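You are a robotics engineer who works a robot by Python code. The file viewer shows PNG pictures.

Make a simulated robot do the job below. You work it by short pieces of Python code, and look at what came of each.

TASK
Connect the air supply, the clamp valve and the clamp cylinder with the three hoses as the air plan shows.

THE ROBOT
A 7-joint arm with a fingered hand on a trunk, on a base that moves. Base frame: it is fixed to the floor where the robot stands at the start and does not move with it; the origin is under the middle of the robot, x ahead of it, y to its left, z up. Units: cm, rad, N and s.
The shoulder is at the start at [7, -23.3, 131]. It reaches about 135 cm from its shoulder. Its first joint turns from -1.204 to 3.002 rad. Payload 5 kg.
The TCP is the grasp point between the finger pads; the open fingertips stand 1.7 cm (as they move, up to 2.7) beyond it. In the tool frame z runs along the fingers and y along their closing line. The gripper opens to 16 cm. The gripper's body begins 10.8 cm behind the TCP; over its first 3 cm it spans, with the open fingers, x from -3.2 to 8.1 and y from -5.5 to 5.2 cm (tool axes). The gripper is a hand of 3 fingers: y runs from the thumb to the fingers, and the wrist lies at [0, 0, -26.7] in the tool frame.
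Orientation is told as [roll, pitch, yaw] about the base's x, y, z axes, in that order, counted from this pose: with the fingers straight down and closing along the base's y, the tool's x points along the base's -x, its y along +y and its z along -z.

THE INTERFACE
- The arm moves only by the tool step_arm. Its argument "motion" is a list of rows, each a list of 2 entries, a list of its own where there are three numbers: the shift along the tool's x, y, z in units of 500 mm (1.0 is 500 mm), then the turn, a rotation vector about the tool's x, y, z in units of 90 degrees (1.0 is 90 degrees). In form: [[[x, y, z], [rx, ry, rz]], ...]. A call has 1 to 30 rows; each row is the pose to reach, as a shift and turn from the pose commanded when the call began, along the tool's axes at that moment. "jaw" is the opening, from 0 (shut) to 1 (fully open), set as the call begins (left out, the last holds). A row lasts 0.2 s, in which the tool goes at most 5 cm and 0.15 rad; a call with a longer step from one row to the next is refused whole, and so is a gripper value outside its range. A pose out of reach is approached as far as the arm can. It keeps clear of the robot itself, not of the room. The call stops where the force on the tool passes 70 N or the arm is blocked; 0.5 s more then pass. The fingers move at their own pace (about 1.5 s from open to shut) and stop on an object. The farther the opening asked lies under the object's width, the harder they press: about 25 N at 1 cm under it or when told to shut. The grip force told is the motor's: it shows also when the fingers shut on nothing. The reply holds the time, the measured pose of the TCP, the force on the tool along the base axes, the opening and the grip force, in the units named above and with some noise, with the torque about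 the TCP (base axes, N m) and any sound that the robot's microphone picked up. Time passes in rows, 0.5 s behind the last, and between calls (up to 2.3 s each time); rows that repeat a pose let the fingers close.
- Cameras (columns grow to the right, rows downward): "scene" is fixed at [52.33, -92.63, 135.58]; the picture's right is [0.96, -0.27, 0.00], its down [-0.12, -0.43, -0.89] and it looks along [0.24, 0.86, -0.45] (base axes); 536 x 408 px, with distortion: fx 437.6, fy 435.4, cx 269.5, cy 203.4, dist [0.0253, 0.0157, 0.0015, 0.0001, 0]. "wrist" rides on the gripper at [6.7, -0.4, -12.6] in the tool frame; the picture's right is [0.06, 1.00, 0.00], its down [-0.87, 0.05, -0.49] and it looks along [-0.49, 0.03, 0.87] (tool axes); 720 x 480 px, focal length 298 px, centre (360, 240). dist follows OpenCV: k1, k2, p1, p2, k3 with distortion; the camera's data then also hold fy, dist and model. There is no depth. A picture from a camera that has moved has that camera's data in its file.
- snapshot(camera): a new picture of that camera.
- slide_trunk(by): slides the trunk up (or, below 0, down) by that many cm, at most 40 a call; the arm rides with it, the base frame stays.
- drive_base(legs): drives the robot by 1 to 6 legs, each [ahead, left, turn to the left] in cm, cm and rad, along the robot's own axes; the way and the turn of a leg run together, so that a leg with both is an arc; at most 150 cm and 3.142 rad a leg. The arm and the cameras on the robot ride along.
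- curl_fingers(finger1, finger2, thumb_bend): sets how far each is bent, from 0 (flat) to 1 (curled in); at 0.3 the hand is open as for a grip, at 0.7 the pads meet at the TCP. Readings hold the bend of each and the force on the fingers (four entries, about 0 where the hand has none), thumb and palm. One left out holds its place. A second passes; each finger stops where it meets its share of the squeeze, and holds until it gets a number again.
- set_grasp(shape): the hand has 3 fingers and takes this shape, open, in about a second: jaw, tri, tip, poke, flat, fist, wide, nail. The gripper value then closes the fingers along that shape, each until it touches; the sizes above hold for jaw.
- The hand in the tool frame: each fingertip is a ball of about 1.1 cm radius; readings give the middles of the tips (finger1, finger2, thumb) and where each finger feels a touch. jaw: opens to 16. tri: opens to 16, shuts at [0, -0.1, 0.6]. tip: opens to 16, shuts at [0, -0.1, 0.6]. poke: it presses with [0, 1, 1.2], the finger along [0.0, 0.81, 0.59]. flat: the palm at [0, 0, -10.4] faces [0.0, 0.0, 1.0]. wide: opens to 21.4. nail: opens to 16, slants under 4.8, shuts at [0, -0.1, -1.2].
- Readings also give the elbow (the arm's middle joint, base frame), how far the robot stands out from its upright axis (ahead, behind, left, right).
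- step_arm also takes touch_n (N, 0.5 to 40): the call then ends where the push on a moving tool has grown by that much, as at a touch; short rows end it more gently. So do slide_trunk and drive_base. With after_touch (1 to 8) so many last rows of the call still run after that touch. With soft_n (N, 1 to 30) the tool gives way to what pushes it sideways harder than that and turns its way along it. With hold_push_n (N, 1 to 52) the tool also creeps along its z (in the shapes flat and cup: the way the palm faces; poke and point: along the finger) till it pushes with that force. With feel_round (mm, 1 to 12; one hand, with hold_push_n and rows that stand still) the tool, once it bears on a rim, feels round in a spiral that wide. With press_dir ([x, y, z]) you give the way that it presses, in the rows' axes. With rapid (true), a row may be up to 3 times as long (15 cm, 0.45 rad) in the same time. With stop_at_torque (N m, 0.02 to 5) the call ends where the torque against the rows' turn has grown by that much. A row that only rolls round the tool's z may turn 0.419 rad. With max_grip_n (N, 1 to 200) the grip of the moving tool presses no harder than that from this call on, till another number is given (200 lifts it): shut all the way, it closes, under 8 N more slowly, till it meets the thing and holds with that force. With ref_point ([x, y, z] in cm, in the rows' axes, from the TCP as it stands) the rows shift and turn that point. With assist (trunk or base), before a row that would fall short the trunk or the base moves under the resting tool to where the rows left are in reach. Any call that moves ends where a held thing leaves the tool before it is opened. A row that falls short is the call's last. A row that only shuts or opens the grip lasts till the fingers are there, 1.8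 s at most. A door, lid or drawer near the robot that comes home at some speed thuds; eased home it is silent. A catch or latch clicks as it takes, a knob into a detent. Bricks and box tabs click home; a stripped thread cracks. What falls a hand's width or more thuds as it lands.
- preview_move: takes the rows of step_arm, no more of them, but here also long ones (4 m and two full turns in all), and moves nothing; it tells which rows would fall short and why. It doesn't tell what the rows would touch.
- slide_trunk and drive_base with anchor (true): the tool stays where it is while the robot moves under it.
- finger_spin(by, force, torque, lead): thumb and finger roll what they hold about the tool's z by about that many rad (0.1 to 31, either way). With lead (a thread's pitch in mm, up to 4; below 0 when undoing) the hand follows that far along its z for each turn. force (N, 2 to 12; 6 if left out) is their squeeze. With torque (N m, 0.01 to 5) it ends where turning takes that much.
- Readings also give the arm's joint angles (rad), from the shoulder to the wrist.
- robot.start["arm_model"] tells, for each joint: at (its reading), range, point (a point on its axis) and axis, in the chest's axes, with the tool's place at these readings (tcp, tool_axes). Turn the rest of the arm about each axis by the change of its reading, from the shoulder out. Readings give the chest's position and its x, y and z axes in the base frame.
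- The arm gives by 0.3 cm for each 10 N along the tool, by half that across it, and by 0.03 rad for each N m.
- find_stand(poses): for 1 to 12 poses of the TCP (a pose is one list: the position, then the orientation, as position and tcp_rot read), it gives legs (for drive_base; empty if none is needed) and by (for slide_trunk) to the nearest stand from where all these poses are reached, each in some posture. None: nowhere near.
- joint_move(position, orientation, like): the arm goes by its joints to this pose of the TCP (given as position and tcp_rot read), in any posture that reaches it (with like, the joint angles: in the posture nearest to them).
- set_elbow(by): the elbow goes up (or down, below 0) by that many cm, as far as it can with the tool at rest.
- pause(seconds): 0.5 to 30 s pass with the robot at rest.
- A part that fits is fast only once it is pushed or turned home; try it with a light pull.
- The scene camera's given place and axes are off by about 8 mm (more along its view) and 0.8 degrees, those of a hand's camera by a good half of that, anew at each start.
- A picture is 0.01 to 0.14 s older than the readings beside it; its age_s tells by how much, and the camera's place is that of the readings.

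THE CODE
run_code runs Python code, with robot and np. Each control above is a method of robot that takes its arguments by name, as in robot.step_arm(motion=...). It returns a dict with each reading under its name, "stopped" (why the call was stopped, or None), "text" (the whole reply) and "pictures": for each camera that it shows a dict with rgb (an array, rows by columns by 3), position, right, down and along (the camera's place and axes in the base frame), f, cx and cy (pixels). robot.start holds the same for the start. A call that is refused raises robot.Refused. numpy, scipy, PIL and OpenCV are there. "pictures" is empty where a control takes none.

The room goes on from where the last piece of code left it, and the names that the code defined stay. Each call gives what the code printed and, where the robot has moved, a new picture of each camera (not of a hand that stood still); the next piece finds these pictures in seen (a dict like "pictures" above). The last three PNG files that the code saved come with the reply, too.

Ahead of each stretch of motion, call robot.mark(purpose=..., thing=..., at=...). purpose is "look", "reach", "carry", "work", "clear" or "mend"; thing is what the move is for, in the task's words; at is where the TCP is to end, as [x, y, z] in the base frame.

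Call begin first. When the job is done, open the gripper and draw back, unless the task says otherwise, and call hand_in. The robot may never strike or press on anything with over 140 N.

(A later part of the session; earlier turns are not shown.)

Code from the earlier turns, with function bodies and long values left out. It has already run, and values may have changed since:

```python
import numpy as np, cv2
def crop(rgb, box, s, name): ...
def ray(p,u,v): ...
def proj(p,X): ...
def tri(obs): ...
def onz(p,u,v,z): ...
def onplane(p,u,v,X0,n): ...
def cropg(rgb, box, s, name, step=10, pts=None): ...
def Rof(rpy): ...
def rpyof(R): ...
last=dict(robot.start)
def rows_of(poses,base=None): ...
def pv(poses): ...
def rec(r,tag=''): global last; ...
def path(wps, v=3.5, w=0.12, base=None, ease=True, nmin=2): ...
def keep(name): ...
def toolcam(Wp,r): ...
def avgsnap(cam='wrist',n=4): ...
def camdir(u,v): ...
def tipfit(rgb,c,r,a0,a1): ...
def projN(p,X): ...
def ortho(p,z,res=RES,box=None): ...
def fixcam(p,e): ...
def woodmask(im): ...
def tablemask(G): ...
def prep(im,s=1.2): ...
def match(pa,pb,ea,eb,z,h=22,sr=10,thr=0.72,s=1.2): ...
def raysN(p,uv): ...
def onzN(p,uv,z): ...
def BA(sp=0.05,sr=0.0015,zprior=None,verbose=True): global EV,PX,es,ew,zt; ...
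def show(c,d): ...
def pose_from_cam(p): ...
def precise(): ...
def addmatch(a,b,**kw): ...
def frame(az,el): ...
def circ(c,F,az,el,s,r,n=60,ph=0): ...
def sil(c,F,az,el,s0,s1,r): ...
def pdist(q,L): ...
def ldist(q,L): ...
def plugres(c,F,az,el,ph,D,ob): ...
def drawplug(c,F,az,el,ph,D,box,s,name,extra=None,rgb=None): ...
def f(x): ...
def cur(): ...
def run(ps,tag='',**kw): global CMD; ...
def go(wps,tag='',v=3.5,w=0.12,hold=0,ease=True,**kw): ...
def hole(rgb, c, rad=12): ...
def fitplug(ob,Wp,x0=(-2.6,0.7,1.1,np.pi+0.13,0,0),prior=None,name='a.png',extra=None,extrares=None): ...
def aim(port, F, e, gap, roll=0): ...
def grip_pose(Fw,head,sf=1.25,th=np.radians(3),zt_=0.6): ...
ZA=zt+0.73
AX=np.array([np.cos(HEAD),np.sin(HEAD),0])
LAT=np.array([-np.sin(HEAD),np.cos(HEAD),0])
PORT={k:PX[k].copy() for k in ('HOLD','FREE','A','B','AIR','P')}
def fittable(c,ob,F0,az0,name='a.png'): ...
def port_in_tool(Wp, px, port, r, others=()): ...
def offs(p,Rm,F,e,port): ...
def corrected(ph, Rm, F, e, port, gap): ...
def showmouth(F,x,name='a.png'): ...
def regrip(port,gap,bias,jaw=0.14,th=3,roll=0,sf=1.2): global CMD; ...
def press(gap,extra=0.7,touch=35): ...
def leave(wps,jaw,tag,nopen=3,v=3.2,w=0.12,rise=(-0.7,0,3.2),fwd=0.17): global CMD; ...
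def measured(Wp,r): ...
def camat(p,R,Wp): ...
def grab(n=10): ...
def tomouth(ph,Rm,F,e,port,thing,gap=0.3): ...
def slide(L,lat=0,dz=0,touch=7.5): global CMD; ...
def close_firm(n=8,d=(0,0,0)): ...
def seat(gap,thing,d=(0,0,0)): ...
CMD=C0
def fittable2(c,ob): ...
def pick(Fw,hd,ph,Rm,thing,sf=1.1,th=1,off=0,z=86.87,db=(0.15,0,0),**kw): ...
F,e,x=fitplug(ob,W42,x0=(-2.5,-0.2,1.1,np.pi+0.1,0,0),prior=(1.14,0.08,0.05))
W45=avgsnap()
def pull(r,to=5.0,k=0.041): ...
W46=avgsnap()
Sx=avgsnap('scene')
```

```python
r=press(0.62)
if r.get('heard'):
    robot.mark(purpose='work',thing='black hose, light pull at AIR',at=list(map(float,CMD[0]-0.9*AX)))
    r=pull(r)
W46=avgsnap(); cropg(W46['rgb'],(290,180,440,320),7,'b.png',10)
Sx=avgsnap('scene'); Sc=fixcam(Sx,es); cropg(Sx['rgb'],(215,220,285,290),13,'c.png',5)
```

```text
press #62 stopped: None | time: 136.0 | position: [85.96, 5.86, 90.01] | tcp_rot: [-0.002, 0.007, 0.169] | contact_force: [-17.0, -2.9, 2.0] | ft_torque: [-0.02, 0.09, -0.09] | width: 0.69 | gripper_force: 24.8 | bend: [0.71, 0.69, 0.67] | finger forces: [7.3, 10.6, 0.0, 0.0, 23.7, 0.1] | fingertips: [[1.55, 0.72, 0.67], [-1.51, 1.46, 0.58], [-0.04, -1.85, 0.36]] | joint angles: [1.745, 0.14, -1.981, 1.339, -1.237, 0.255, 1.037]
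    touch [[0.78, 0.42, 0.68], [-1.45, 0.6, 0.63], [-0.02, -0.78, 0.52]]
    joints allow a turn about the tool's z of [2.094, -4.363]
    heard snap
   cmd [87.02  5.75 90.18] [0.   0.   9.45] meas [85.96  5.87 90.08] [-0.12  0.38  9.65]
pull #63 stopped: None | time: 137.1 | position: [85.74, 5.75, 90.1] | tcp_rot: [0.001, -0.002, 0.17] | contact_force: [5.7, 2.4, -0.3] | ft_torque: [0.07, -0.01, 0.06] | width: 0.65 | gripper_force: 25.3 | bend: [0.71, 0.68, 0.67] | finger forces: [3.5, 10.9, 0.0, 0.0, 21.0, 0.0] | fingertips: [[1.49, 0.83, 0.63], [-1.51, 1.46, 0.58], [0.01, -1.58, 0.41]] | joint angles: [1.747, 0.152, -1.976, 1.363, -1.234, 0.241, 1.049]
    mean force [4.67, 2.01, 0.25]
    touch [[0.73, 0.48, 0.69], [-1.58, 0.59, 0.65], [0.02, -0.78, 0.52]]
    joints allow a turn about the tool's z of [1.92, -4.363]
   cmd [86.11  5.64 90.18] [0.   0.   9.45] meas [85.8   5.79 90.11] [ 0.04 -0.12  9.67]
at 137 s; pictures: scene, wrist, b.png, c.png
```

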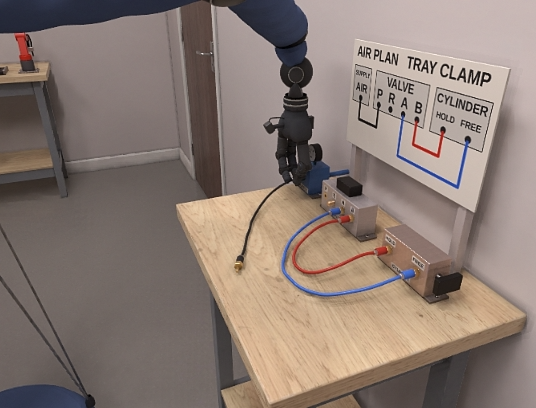

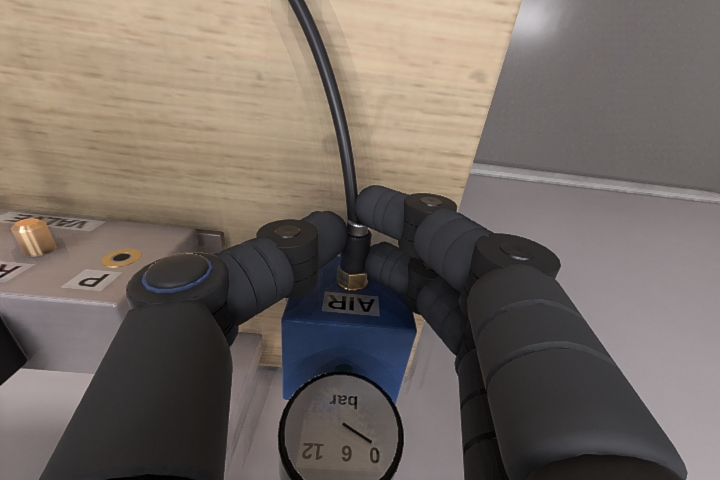

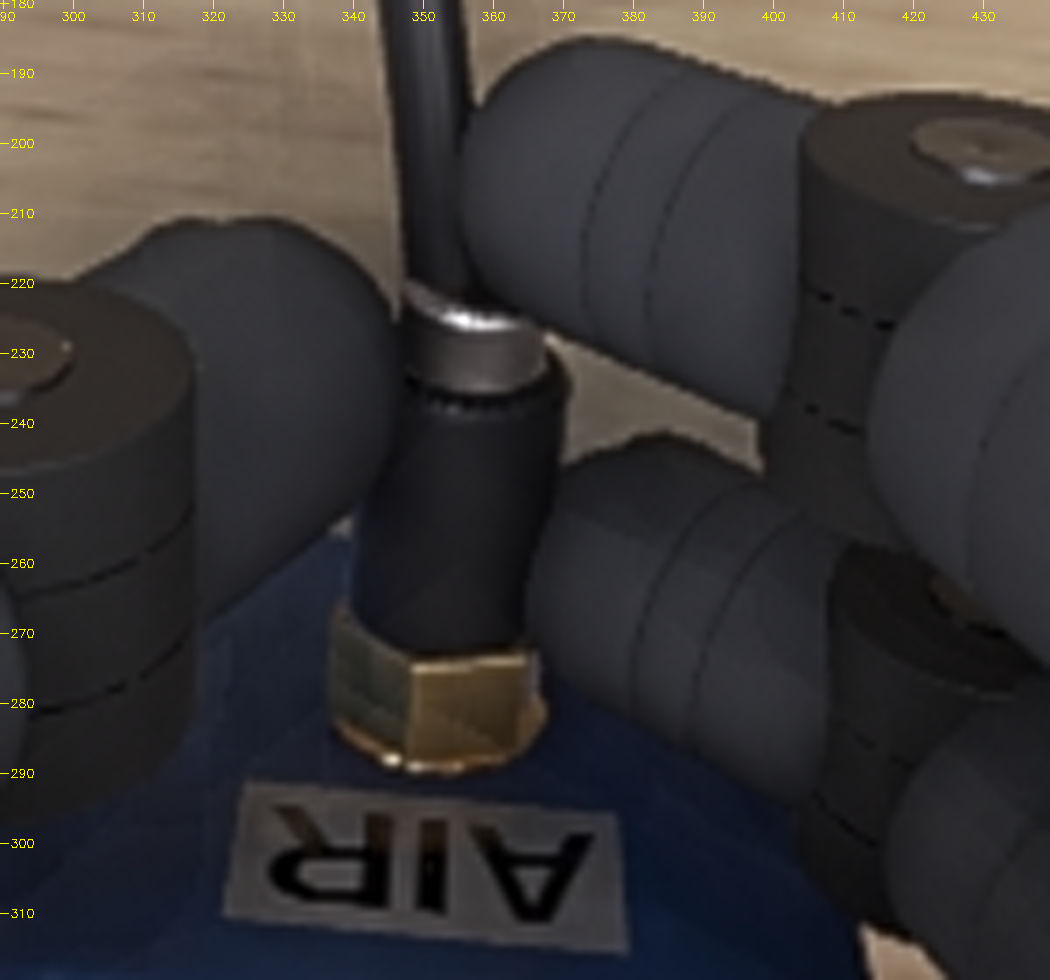

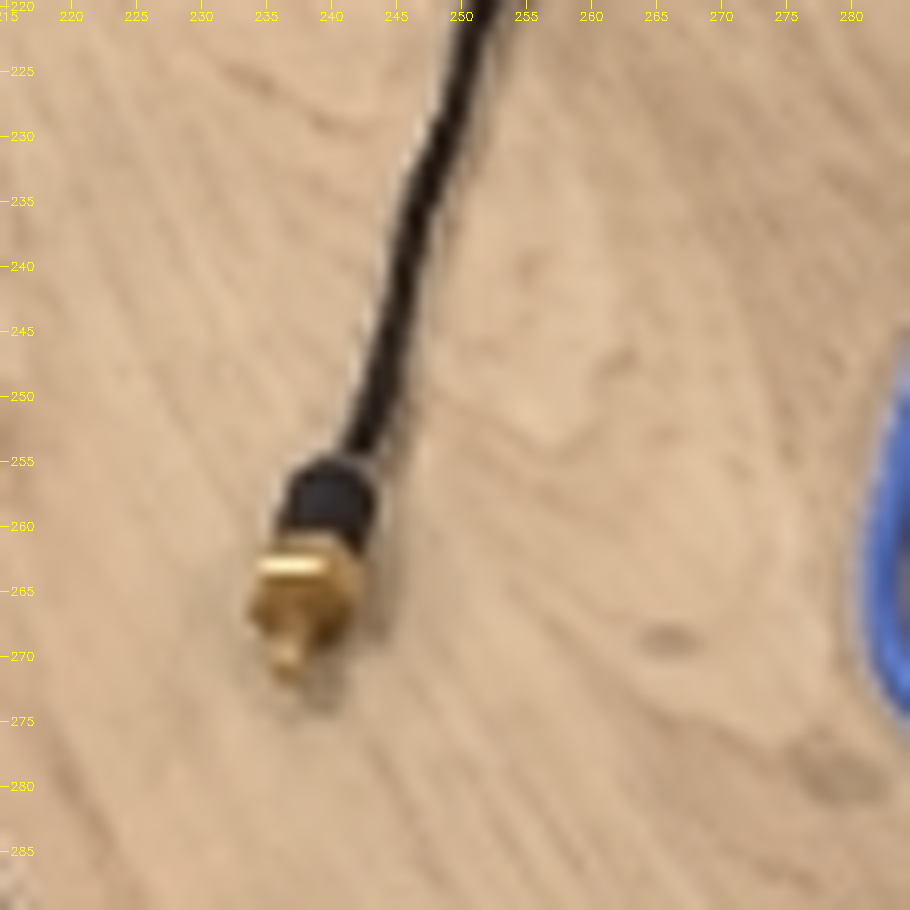

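```python
a=onz(Sc,240.6,256.7,ZA); b=onz(Sc,236.3,270.8,ZA); hd0=np.arctan2(*(b-a)[1::-1]); print(a,b,np.degrees(hd0),np.linalg.norm(b-a))
e0=np.array([np.cos(hd0),np.sin(hd0),0]); c_=b-(1.57+2.55)*e0; print(c_)
wp=[((76,-7,95),[0,0,np.radians(-50)]),((c_[0]+0.3,c_[1],91.3),[0,0,hd0+np.radians(1)])]
r=pv([(CMD[0]+[-0.7,0,3.2],CMD[1])]+[(p_,Rof(q)) for p_,q in wp]+[((c_[0]+0.3,c_[1],86.9),Rof([0,0,hd0]))])
```

```text
[ 65.88 -20.35  85.73] [ 64.05 -24.85  85.73] -112.08239728978391 4.85210287074947
[ 65.6  -21.03  85.73]
would fall short: row 3, 4 (row 3: joint 5, 7 at its end (1 is at the shoulder); short by 3.2 cm and 0.209 rad; another posture of the arm reaches the last pose; with assist the robot looks for a place from which the rows are in reach)
fingertips at the last pose, as now bent (base frame): [[66.9, -20.0, 86.3], [66.3, -23.0, 86.3], [64.1, -20.5, 86.5]]
at 137 s; pictures: scene, wrist
```

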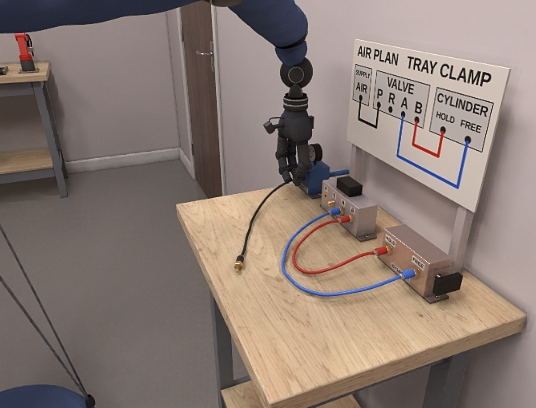

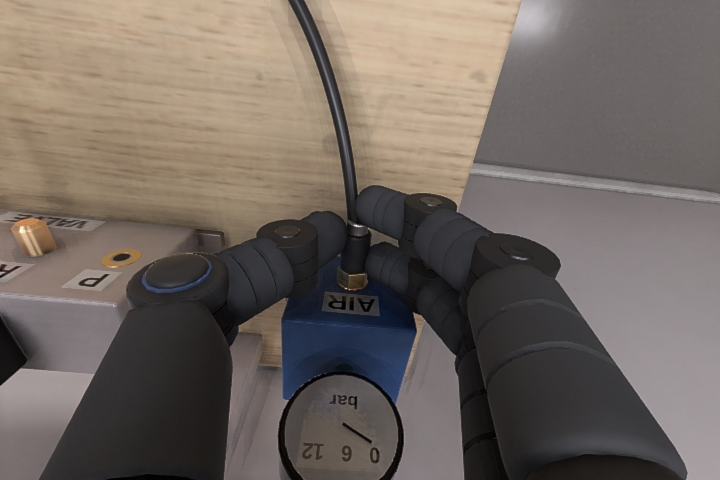

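```python
def leave_ps(wps,nopen=3,v=3.2,w=0.13,rise=(-0.7,0,3.2),fwd=0.17):
    global CMD
    p,R=cur(); pa=p+fwd*AX; ps=[(pa,R)]*nopen
    C0=CMD; CMD=[pa,R]; ps+=path([(pa+np.array(rise),R)]+wps,v=v,w=w); CMD=C0
    return ps
for yw in (-104,-100,-97,-94,-90):
    ps=leave_ps([((76,-7,95),[0,0,np.radians(yw/2+2)]),((65.9,-21.0,91.3),[0,0,np.radians(yw)])])+[((65.9,-21,z),Rof([0,0,np.radians(yw)])) for z in (89,86.9)]
    print(yw,len(ps),robot.preview_move(motion=rows_of(ps))['text'].split('\n')[0])
```

```text
-104 24 would fall short: row 21, 22, 23, 24 (row 21: joint 5, 7 at its end (1 is at the shoulder); short by 0.3 cm and 0.017 rad; the last pose is in reach with the trunk moved by 5.0 cm; with assist the robot looks for a place from which the rows are in reach)
-100 23 every row is in reach
-97 23 every row is in reach
-94 23 every row is in reach
-90 22 every row is in reach
at 137 s; pictures: scene, wrist
```

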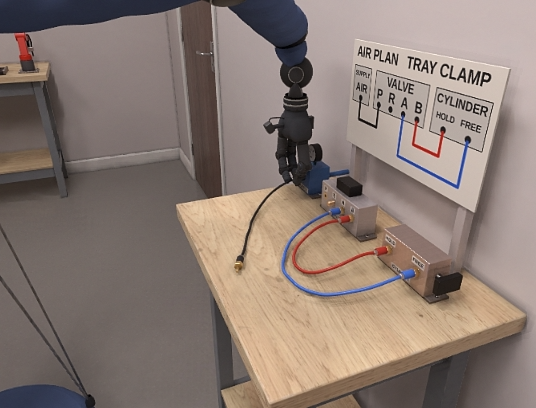

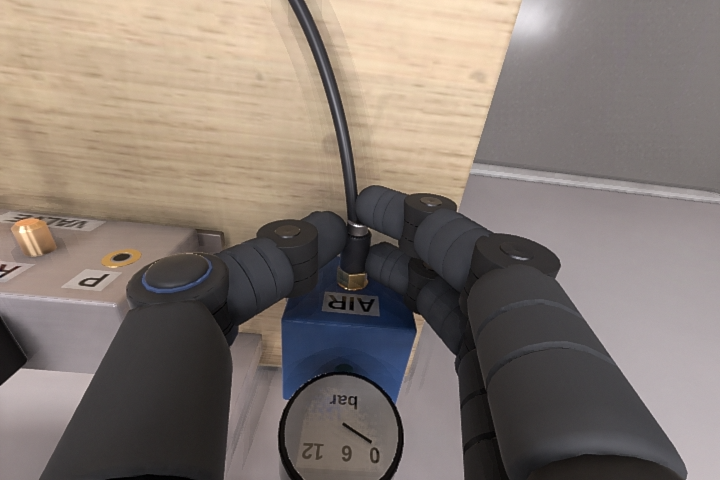

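```python
robot.mark(purpose='reach',thing='black hose, right plug',at=[65.7,-21,86.9])
ps=leave_ps([((76,-7,95),[0,0,np.radians(-48)]),((65.9,-21.0,91.3),[0,0,np.radians(-99)])])
r=run(ps,'hoverKR',jaw=0.22)
W47=avgsnap(); cropg(W47['rgb'],(310,155,400,270),9,'a.png',10)
```

```text
hoverKR #64 stopped: None | time: 141.8 | position: [65.83, -20.86, 91.17] | tcp_rot: [0.001, 0.0, -1.722] | contact_force: [0.3, 1.1, 0.7] | ft_torque: [-0.08, 0.02, 0.0] | width: 3.6 | gripper_force: 0.0 | bend: [0.61, 0.61, 0.61] | finger forces: [0.0, 0.0, 0.0, 0.0, 0.0, 0.1] | fingertips: [[1.46, 2.82, 0.58], [-1.44, 2.84, 0.61], [-0.03, -3.02, 0.5]] | joint angles: [1.782, 0.74, -1.932, 2.07, -1.309, 0.026, 3.028]
    joints allow a turn about the tool's z of [0.0, -6.109]
   cmd [ 65.9 -21.   91.3] [  0.   0. -99.] meas [ 65.76 -20.76  91.25] [  0.08  -0.01 -98.71]
at 142 s; pictures: scene, wrist, a.png
```

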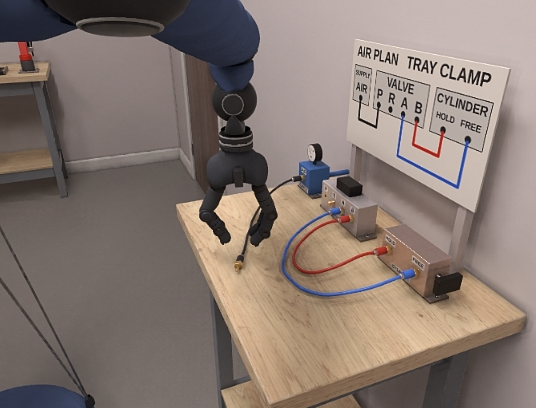

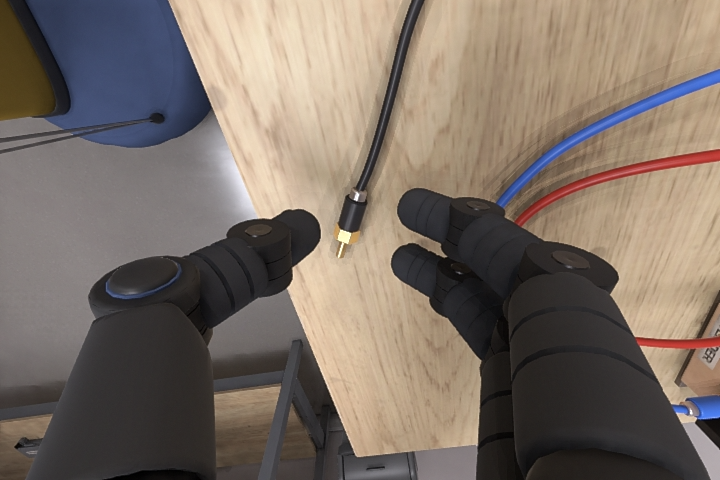

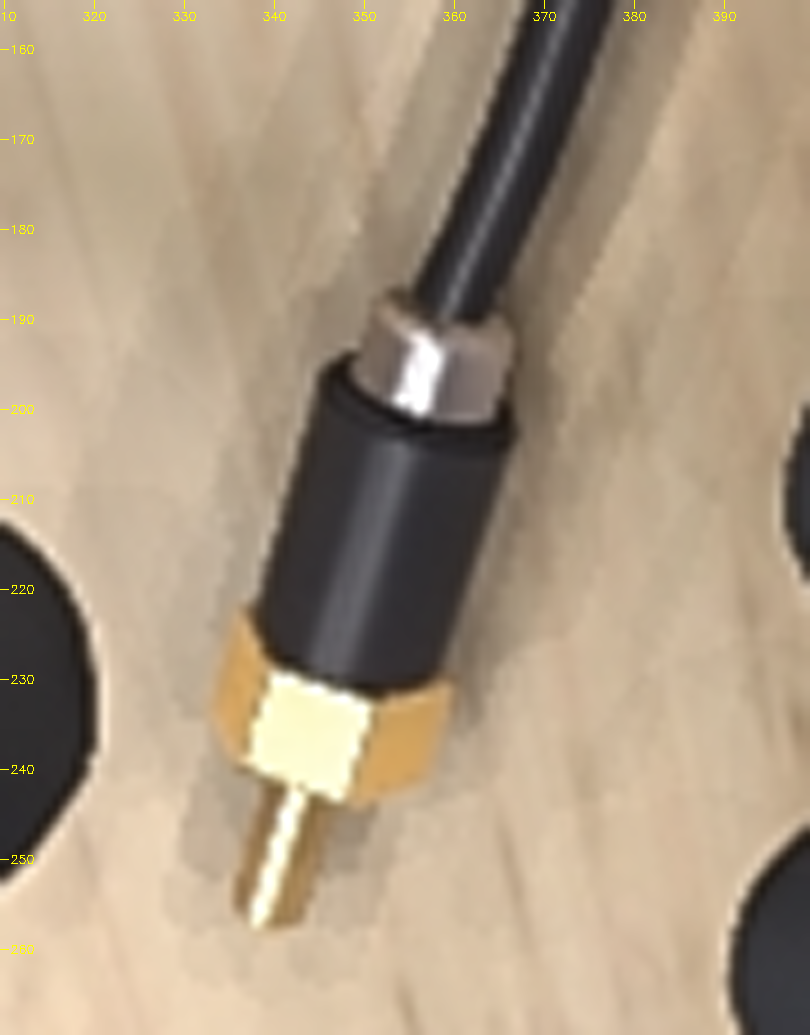

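```python
ph,Rm=measured(W47,last)
ob=dict(hr=[(339.5,228.3),(351,232),(360.2,230),(336.7,221.3)],hf=[(336.5,239.8),(348,243.8),(356.5,241.5),(333,233.3)],sl=[(344.3,199),(338.3,219),(366,206),(359.6,226)],ni=[(338.5,243),(335.7,253),(346.2,246),(343.3,255)],c_tip=[(338.7,257.8)],c_sr=[(354,204)],c_ff=[(356,201.3)],c_fr=[(357,192.5)])
Fw,hd=fittable2(camat(ph,Rm,W47),ob)
th=-98-np.degrees(hd); print(th)
assert 5<th<18
r=pick(Fw,hd,ph,Rm,'black hose, right plug',sf=1.3,th=th,z=86.9,db=(0.12,0,0))
W48=avgsnap(); cropg(W48['rgb'],(290,180,440,320),7,'b.png',10)
```

```text
face [ 64.56 -23.49  85.73] heading -111.33061869268907 el 0.36275428328365883 cost 11.711121869749647
13.330618692689072
grip at [ 65.42 -21.29  86.9 ] [  0.   0. -98.] bias [ 0.14 -0.24  0.  ]
down #65 stopped: None | time: 143.7 | position: [65.38, -21.46, 86.95] | tcp_rot: [-0.001, 0.001, -1.705] | contact_force: [0.7, 0.1, 0.0] | ft_torque: [-0.07, 0.0, 0.01] | width: 3.6 | gripper_force: 0.0 | bend: [0.61, 0.61, 0.61] | finger forces: [0.1, 0.3, 0.0, 0.0, 0.0, 0.0] | fingertips: [[1.46, 2.82, 0.58], [-1.46, 2.73, 0.65], [-0.03, -3.02, 0.5]] | joint angles: [1.752, 0.738, -2.005, 2.053, -1.234, -0.026, 2.988]
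    joints allow a turn about the tool's z of [0.0, -6.109]
   cmd [ 65.69 -21.53  86.9 ] [  0.   0. -98.] meas [ 65.37 -21.52  86.9 ] [ -0.1    0.04 -97.75]
at 144 s; pictures: scene, wrist, a.png, b.png
```

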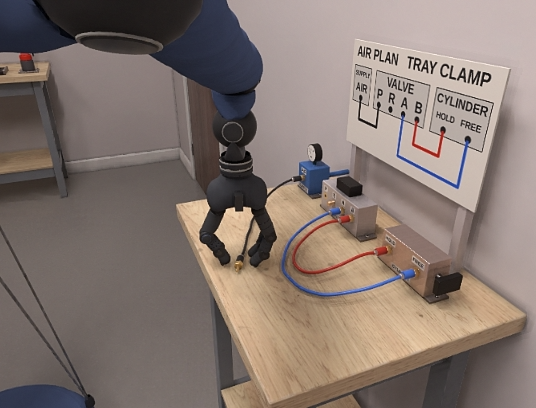

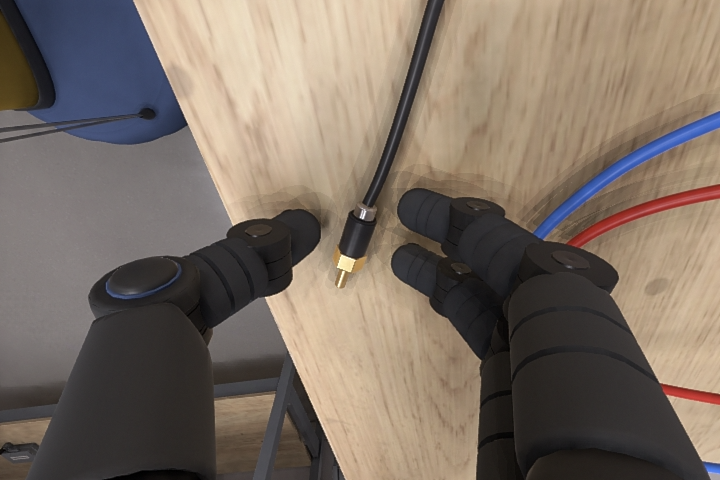

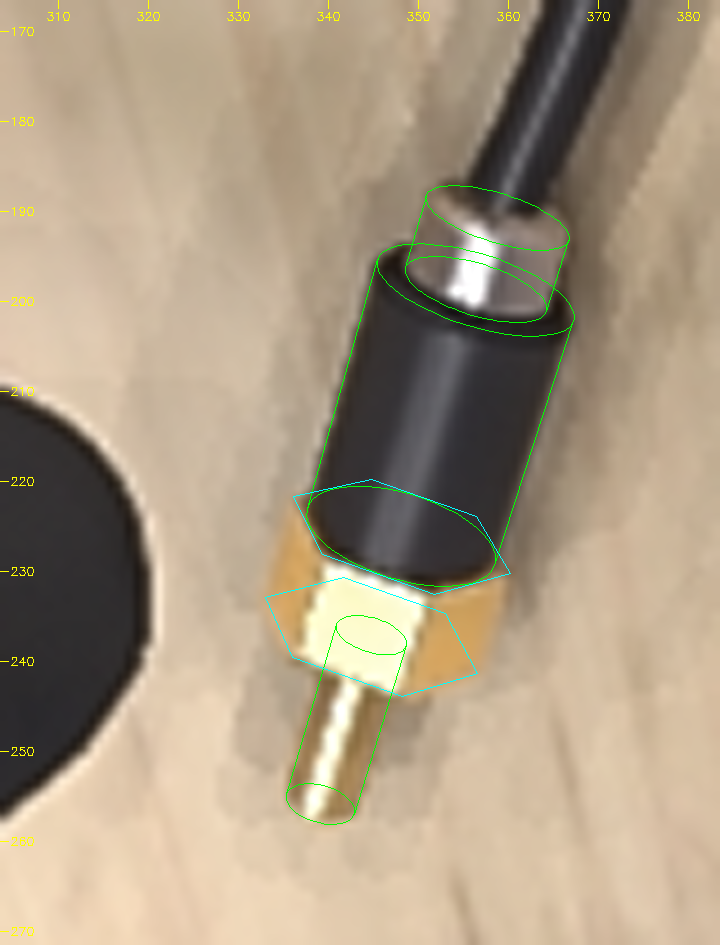

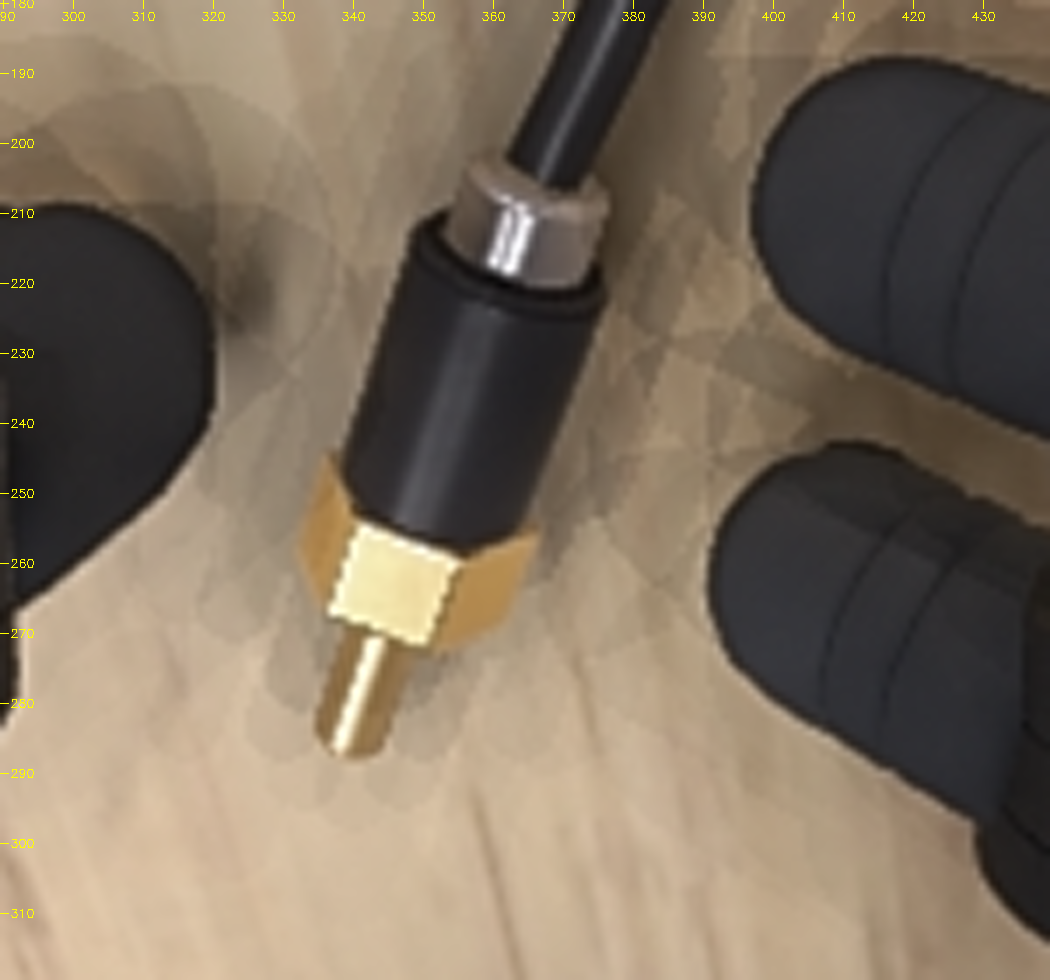

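```python
p,R=cur(); p1=p+R@[0.33,0,0]+[0,0,-0.03]
r=run([(p1,R)]*11,'close',jaw=0)
W49=avgsnap(); cropg(W49['rgb'],(290,180,440,320),7,'a.png',10)
ft=r['finger forces']
if r['gripper_force']>3 and ft[1]>0.8 and ft[4]>2:
    Fn=np.array([-2.45,-0.25,1.12]); en=np.array([-np.cos(0.1),-np.sin(0.1),0])
    pt,Rt=aim(PORT['P'],Fn,en,2.0); pt=pt+[0.35,-0.15,0.12]
    robot.mark(purpose='carry',thing='black hose, right plug to P',at=list(map(float,pt)))
    p,R=cur()
    r=go([(p+[0,0.4,1.5],R),((69.5,-14,91),[0,0,np.radians(-55)]),((76.5,-8.7,91),[0,0,np.radians(-10)]),(pt,Rt)],'preP',v=1.9,w=0.11)
W50=avgsnap(); cropg(W50['rgb'],(315,195,400,340),7,'b.png',10)
```

```text
close #66 stopped: None | time: 146.3 | position: [65.25, -21.27, 87.07] | tcp_rot: [-0.001, 0.003, -1.705] | contact_force: [-0.6, 0.8, 1.1] | ft_torque: [0.0, 0.01, 0.01] | width: 0.38 | gripper_force: 4.9 | bend: [0.7, 0.68, 0.68] | finger forces: [3.6, 5.6, 0.0, 0.0, 13.4, 0.0] | fingertips: [[1.59, 0.88, 0.66], [-1.49, 1.49, 0.61], [0.05, -1.43, 0.48]] | joint angles: [1.751, 0.733, -2.004, 2.054, -1.236, -0.026, 2.995]
    mean force [0.13, 0.11, 0.84]
    touch [[0.86, 0.3, 1.0], [-1.46, 0.74, 0.95], [0.02, -0.69, 0.89]]
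    joints allow a turn about the tool's z of [0.0, -6.109]
   cmd [ 65.73 -21.2   86.87] [  0.   0. -98.] meas [ 65.22 -21.2   87.01] [ -0.11   0.11 -97.72]
preP #67 stopped: None | time: 151.3 | position: [83.84, -6.6, 90.82] | tcp_rot: [0.0, 0.0, 0.218] | contact_force: [0.0, -0.1, -0.4] | ft_torque: [-0.03, 0.02, -0.01] | width: 0.49 | gripper_force: 5.3 | bend: [0.7, 0.68, 0.68] | finger forces: [1.2, 1.9, 0.1, 0.0, 5.2, 0.0] | fingertips: [[1.51, 1.04, 0.69], [-1.49, 1.49, 0.61], [0.11, -1.52, 0.51]] | joint angles: [1.854, 0.323, -2.131, 1.559, -1.107, 0.265, 1.007]
    touch [[0.84, 0.43, 1.15], [-1.58, 0.65, 0.96], [0.01, -0.71, 0.92]]
    joints allow a turn about the tool's z of [2.094, -4.189]
   cmd [84.2  -6.71 90.77] [ 0.    0.   12.18] meas [83.81 -6.58 90.79] [ 0.04 -0.07 12.47]
at 151 s; pictures: scene, wrist, a.png, b.png
```

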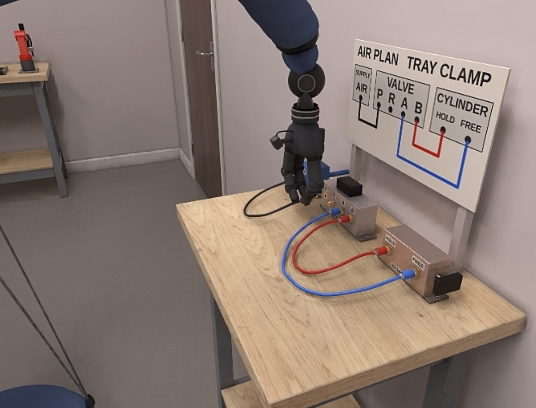

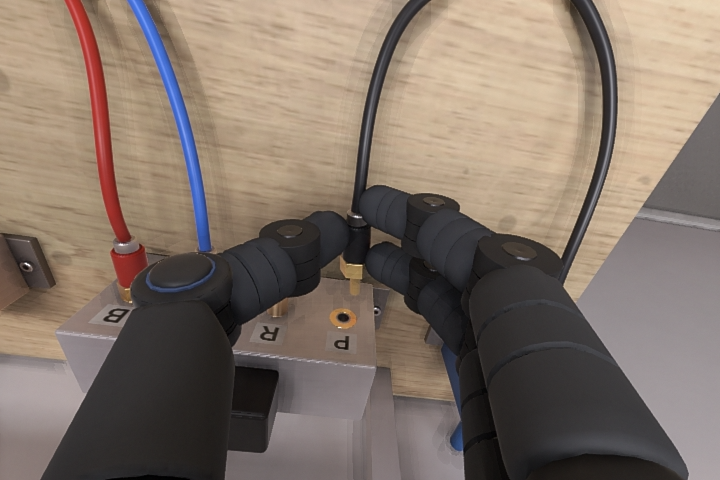

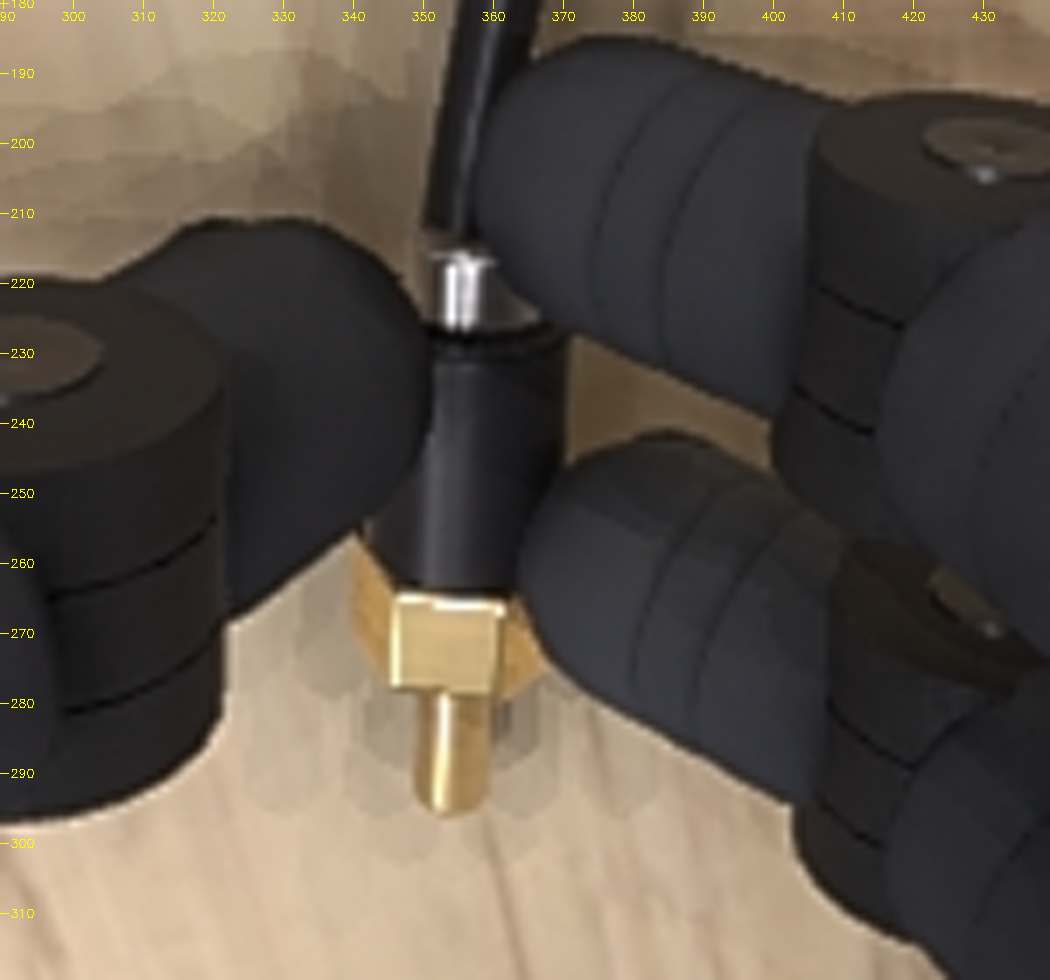

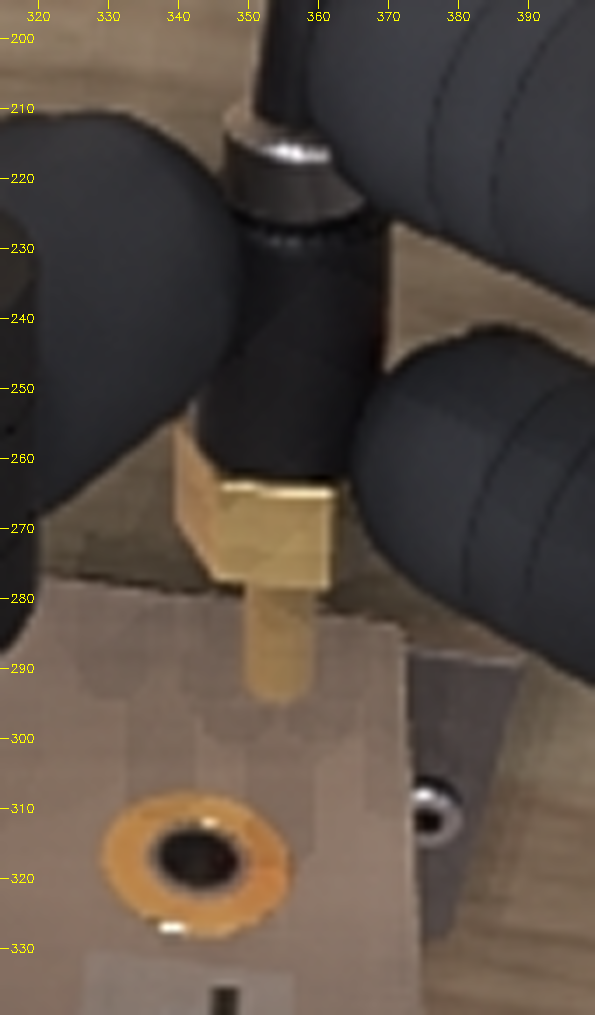

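```python
ob=dict(hr=[(345.8,263.3),(362,264.3),(339.5,254.3)],hf=[(345.3,277.5),(361.5,278.3),(339.6,268.5)],sl=[(370.3,228),(369.6,243),(342.6,253)],ni=[(349.5,280),(349.5,290),(359.7,281),(359.3,290)],c_tip=[(354.3,294.8)],c_ff=[(356,226.3)],c_fr=[(356,216.3)],c_sr=[(355,229)],fe=[(346.5,214)])
F,e,x=fitplug(ob,W50,x0=(-2.5,-0.05,1.15,np.pi-0.02,0,0),prior=(1.18,0.08,0.05))
hP=hole(W50['rgb'],(342.7,317),9); print(hP)
ph,Rm=port_in_tool(W50,hP,PORT['P'],last); d=offs(ph,Rm,F,e,PORT['P'])
assert abs(d@LAT)<0.8 and abs(d[2])<0.4 and 1.5<d@AX<2.8
r=tomouth(ph,Rm,F,e,PORT['P'],'black hose, right plug into P')
W51=showmouth(F,x)
```

```text
face [-2.48 -0.03  1.18] tip [-4.05  0.02  1.19] yaw -1.6 el(down+) 0.0 sd [0.04 0.01 0.06] [0.26 0.56] cost 5.8
(np.float64(342.7635568094874), np.float64(317.23039403213465))
hand [83.78 -6.64 90.75] meas [83.81 -6.58 90.79] [ 0.04 -0.07 12.47] bias [ 0.42 -0.07  0.02]
axial 2.08 lat -0.38 z -0.04 | plug heading err 7.7 deg, elev 0.0 deg
mouth #68 stopped: None | time: 152.4 | position: [85.55, -6.14, 90.65] | tcp_rot: [0.004, 0.002, 0.086] | contact_force: [0.6, -0.5, -0.6] | ft_torque: [-0.02, -0.01, 0.0] | width: 0.49 | gripper_force: 5.0 | bend: [0.7, 0.68, 0.68] | finger forces: [1.2, 1.9, 0.0, 0.1, 5.2, 0.0] | fingertips: [[1.51, 1.04, 0.69], [-1.49, 1.49, 0.61], [0.11, -1.52, 0.51]] | joint angles: [1.829, 0.309, -2.108, 1.497, -1.129, 0.276, 1.098]
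    touch [[0.9, 0.41, 1.1], [-1.5, 0.75, 0.86], [0.03, -0.69, 0.98]]
    joints allow a turn about the tool's z of [1.92, -4.189]
   cmd [85.93 -6.36 90.74] [0.   0.03 4.54] meas [85.56 -6.19 90.64] [0.23 0.12 4.91]
tip px 354.29170663124467 291.94283561125263 [[354.2, 294.0], [354.2, 296.0], [354.1, 298.0]]
at 152 s; pictures: scene, wrist, a.png, b.png
```

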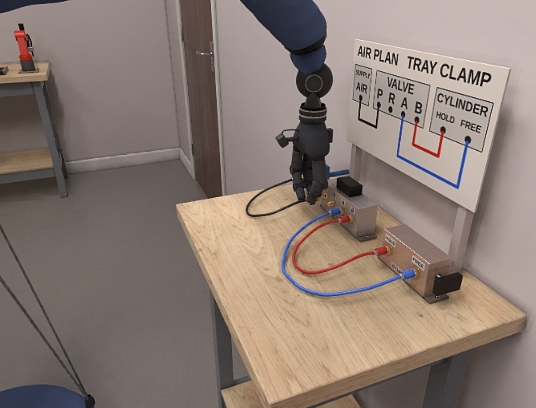

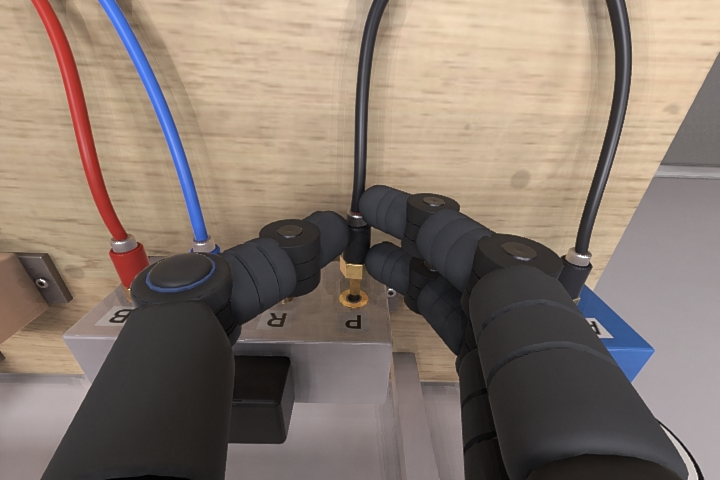

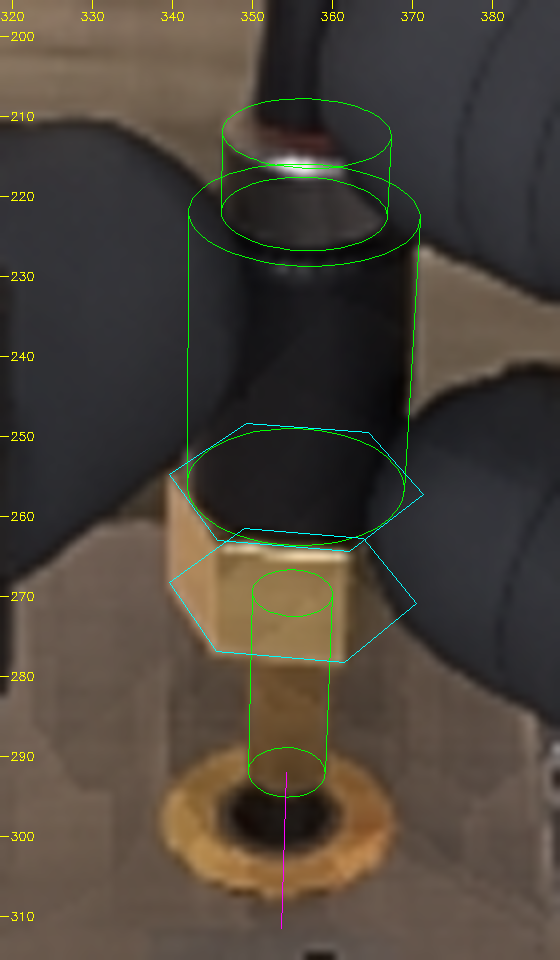

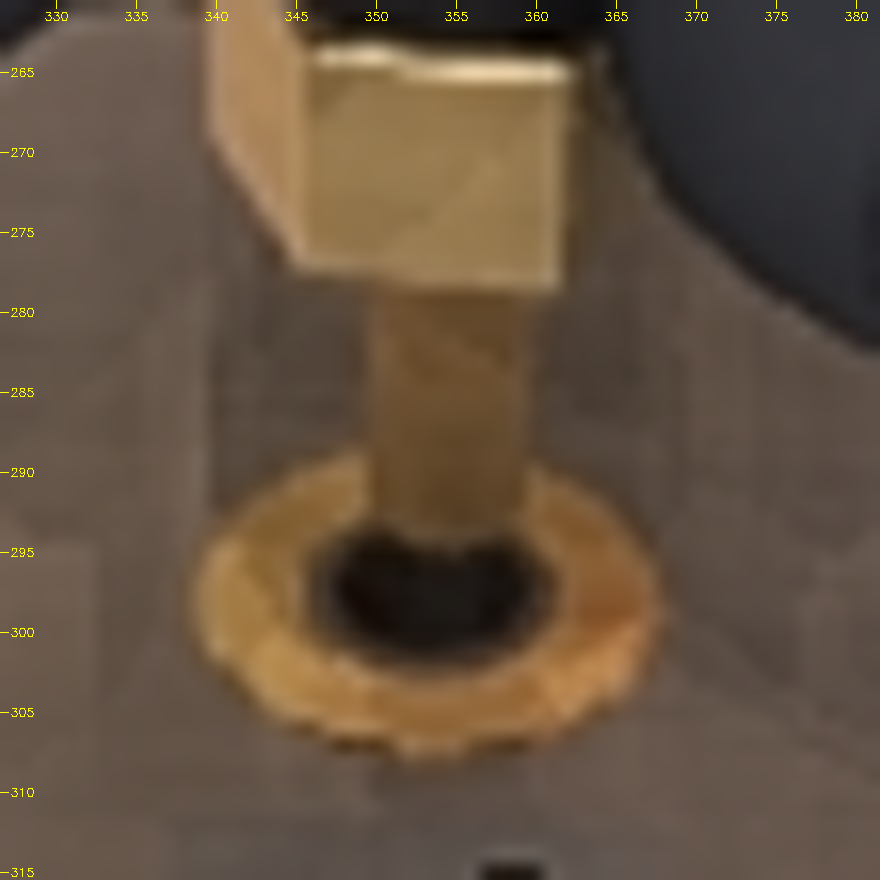

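```python
r,pm,R=slide(1.48,lat=-0.09,dz=0.07)
W52=showmouth(F,x)
```

```text
insert #69 stopped: None | time: 154.5 | position: [86.85, -6.09, 90.7] | tcp_rot: [0.004, 0.004, 0.086] | contact_force: [-5.5, -0.7, 0.0] | ft_torque: [-0.02, 0.06, -0.01] | width: 0.45 | gripper_force: 5.0 | bend: [0.7, 0.68, 0.68] | finger forces: [1.8, 2.4, 0.1, 0.0, 4.9, 0.0] | fingertips: [[1.51, 1.04, 0.69], [-1.49, 1.49, 0.61], [0.11, -1.52, 0.51]] | joint angles: [1.824, 0.293, -2.112, 1.452, -1.134, 0.295, 1.072]
    touch [[0.92, 0.39, 1.14], [-1.64, 0.69, 0.94], [-0.08, -0.68, 0.97]]
    joints allow a turn about the tool's z of [2.094, -4.189]
   cmd [87.41 -6.28 90.81] [0.   0.03 4.54] meas [86.88 -6.16 90.71] [0.18 0.27 4.9 ]
tip px 354.29170663124467 291.94283561125263 [[354.2, 294.0], [354.2, 296.0], [354.1, 298.0]]
at 155 s; pictures: scene, wrist, a.png, b.png
```

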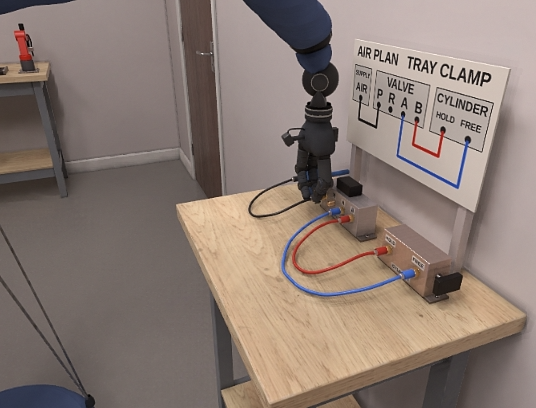

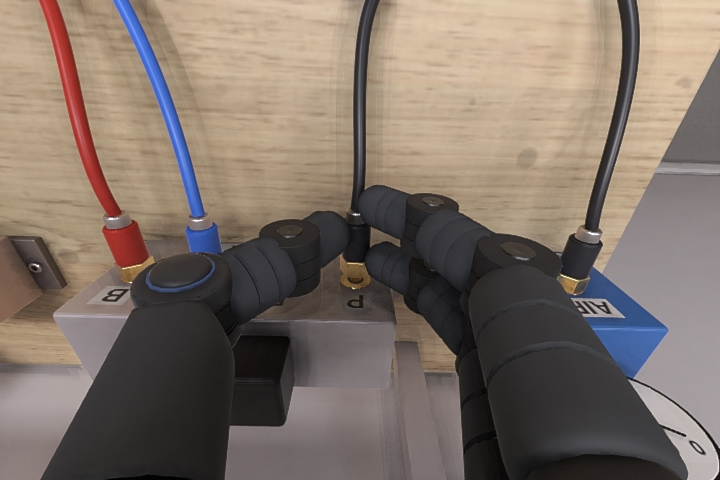

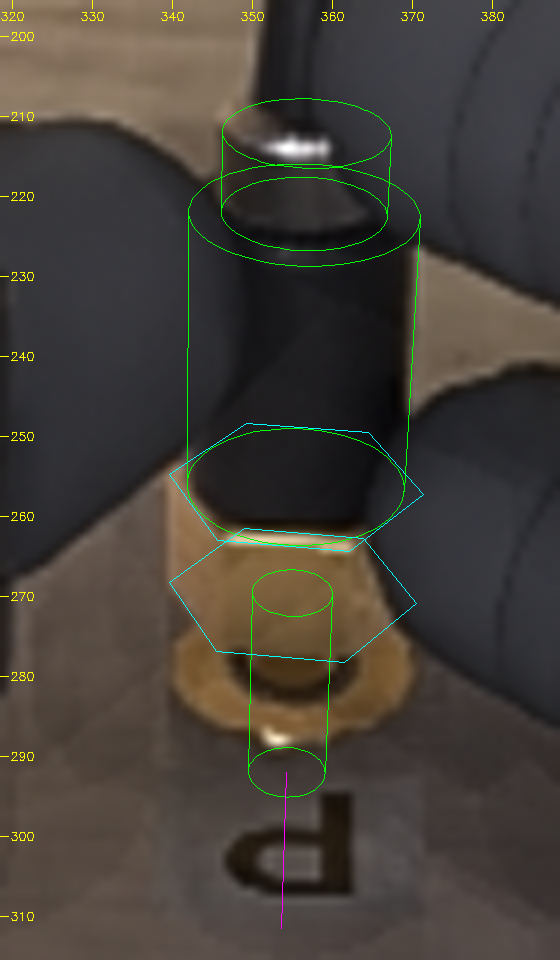

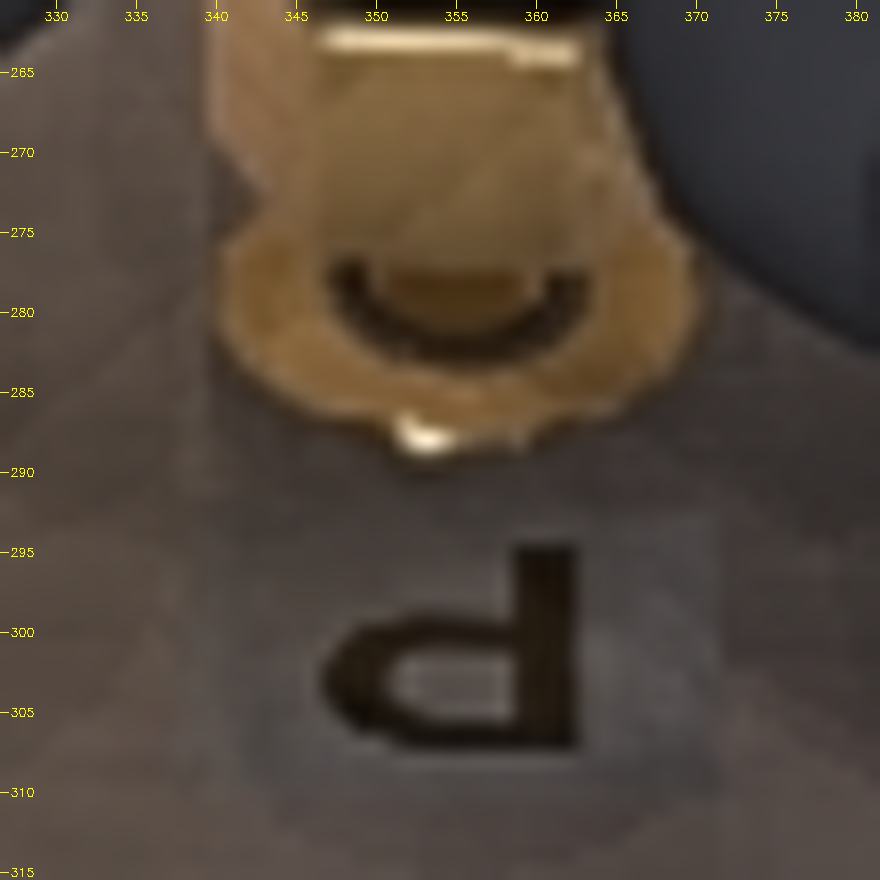

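```python
r=regrip(PORT['P'],0.67,np.array([0.26,-0.1,0.1]),jaw=0.125)
W53=avgsnap(); cropg(W53['rgb'],(290,180,440,320),7,'b.png',10)
```

```text
regrip #70 stopped: None | time: 156.0 | position: [86.53, -6.13, 90.15] | tcp_rot: [-0.001, 0.003, 0.169] | contact_force: [0.2, 0.3, -0.1] | ft_torque: [0.01, -0.07, -0.01] | width: 2.06 | gripper_force: 0.1 | bend: [0.65, 0.65, 0.65] | finger forces: [0.0, 0.0, 0.0, 0.1, 0.0, 0.0] | fingertips: [[1.39, 2.12, 0.74], [-1.49, 2.08, 0.63], [0.06, -2.17, 0.52]] | joint angles: [1.829, 0.29, -2.135, 1.47, -1.11, 0.29, 1.007]
    joints allow a turn about the tool's z of [2.094, -4.189]
   cmd [86.85 -6.36 90.18] [0.   0.   9.45] meas [86.45 -6.13 90.09] [-0.07  0.15  9.7 ]
at 156 s; pictures: scene, wrist, b.png
```

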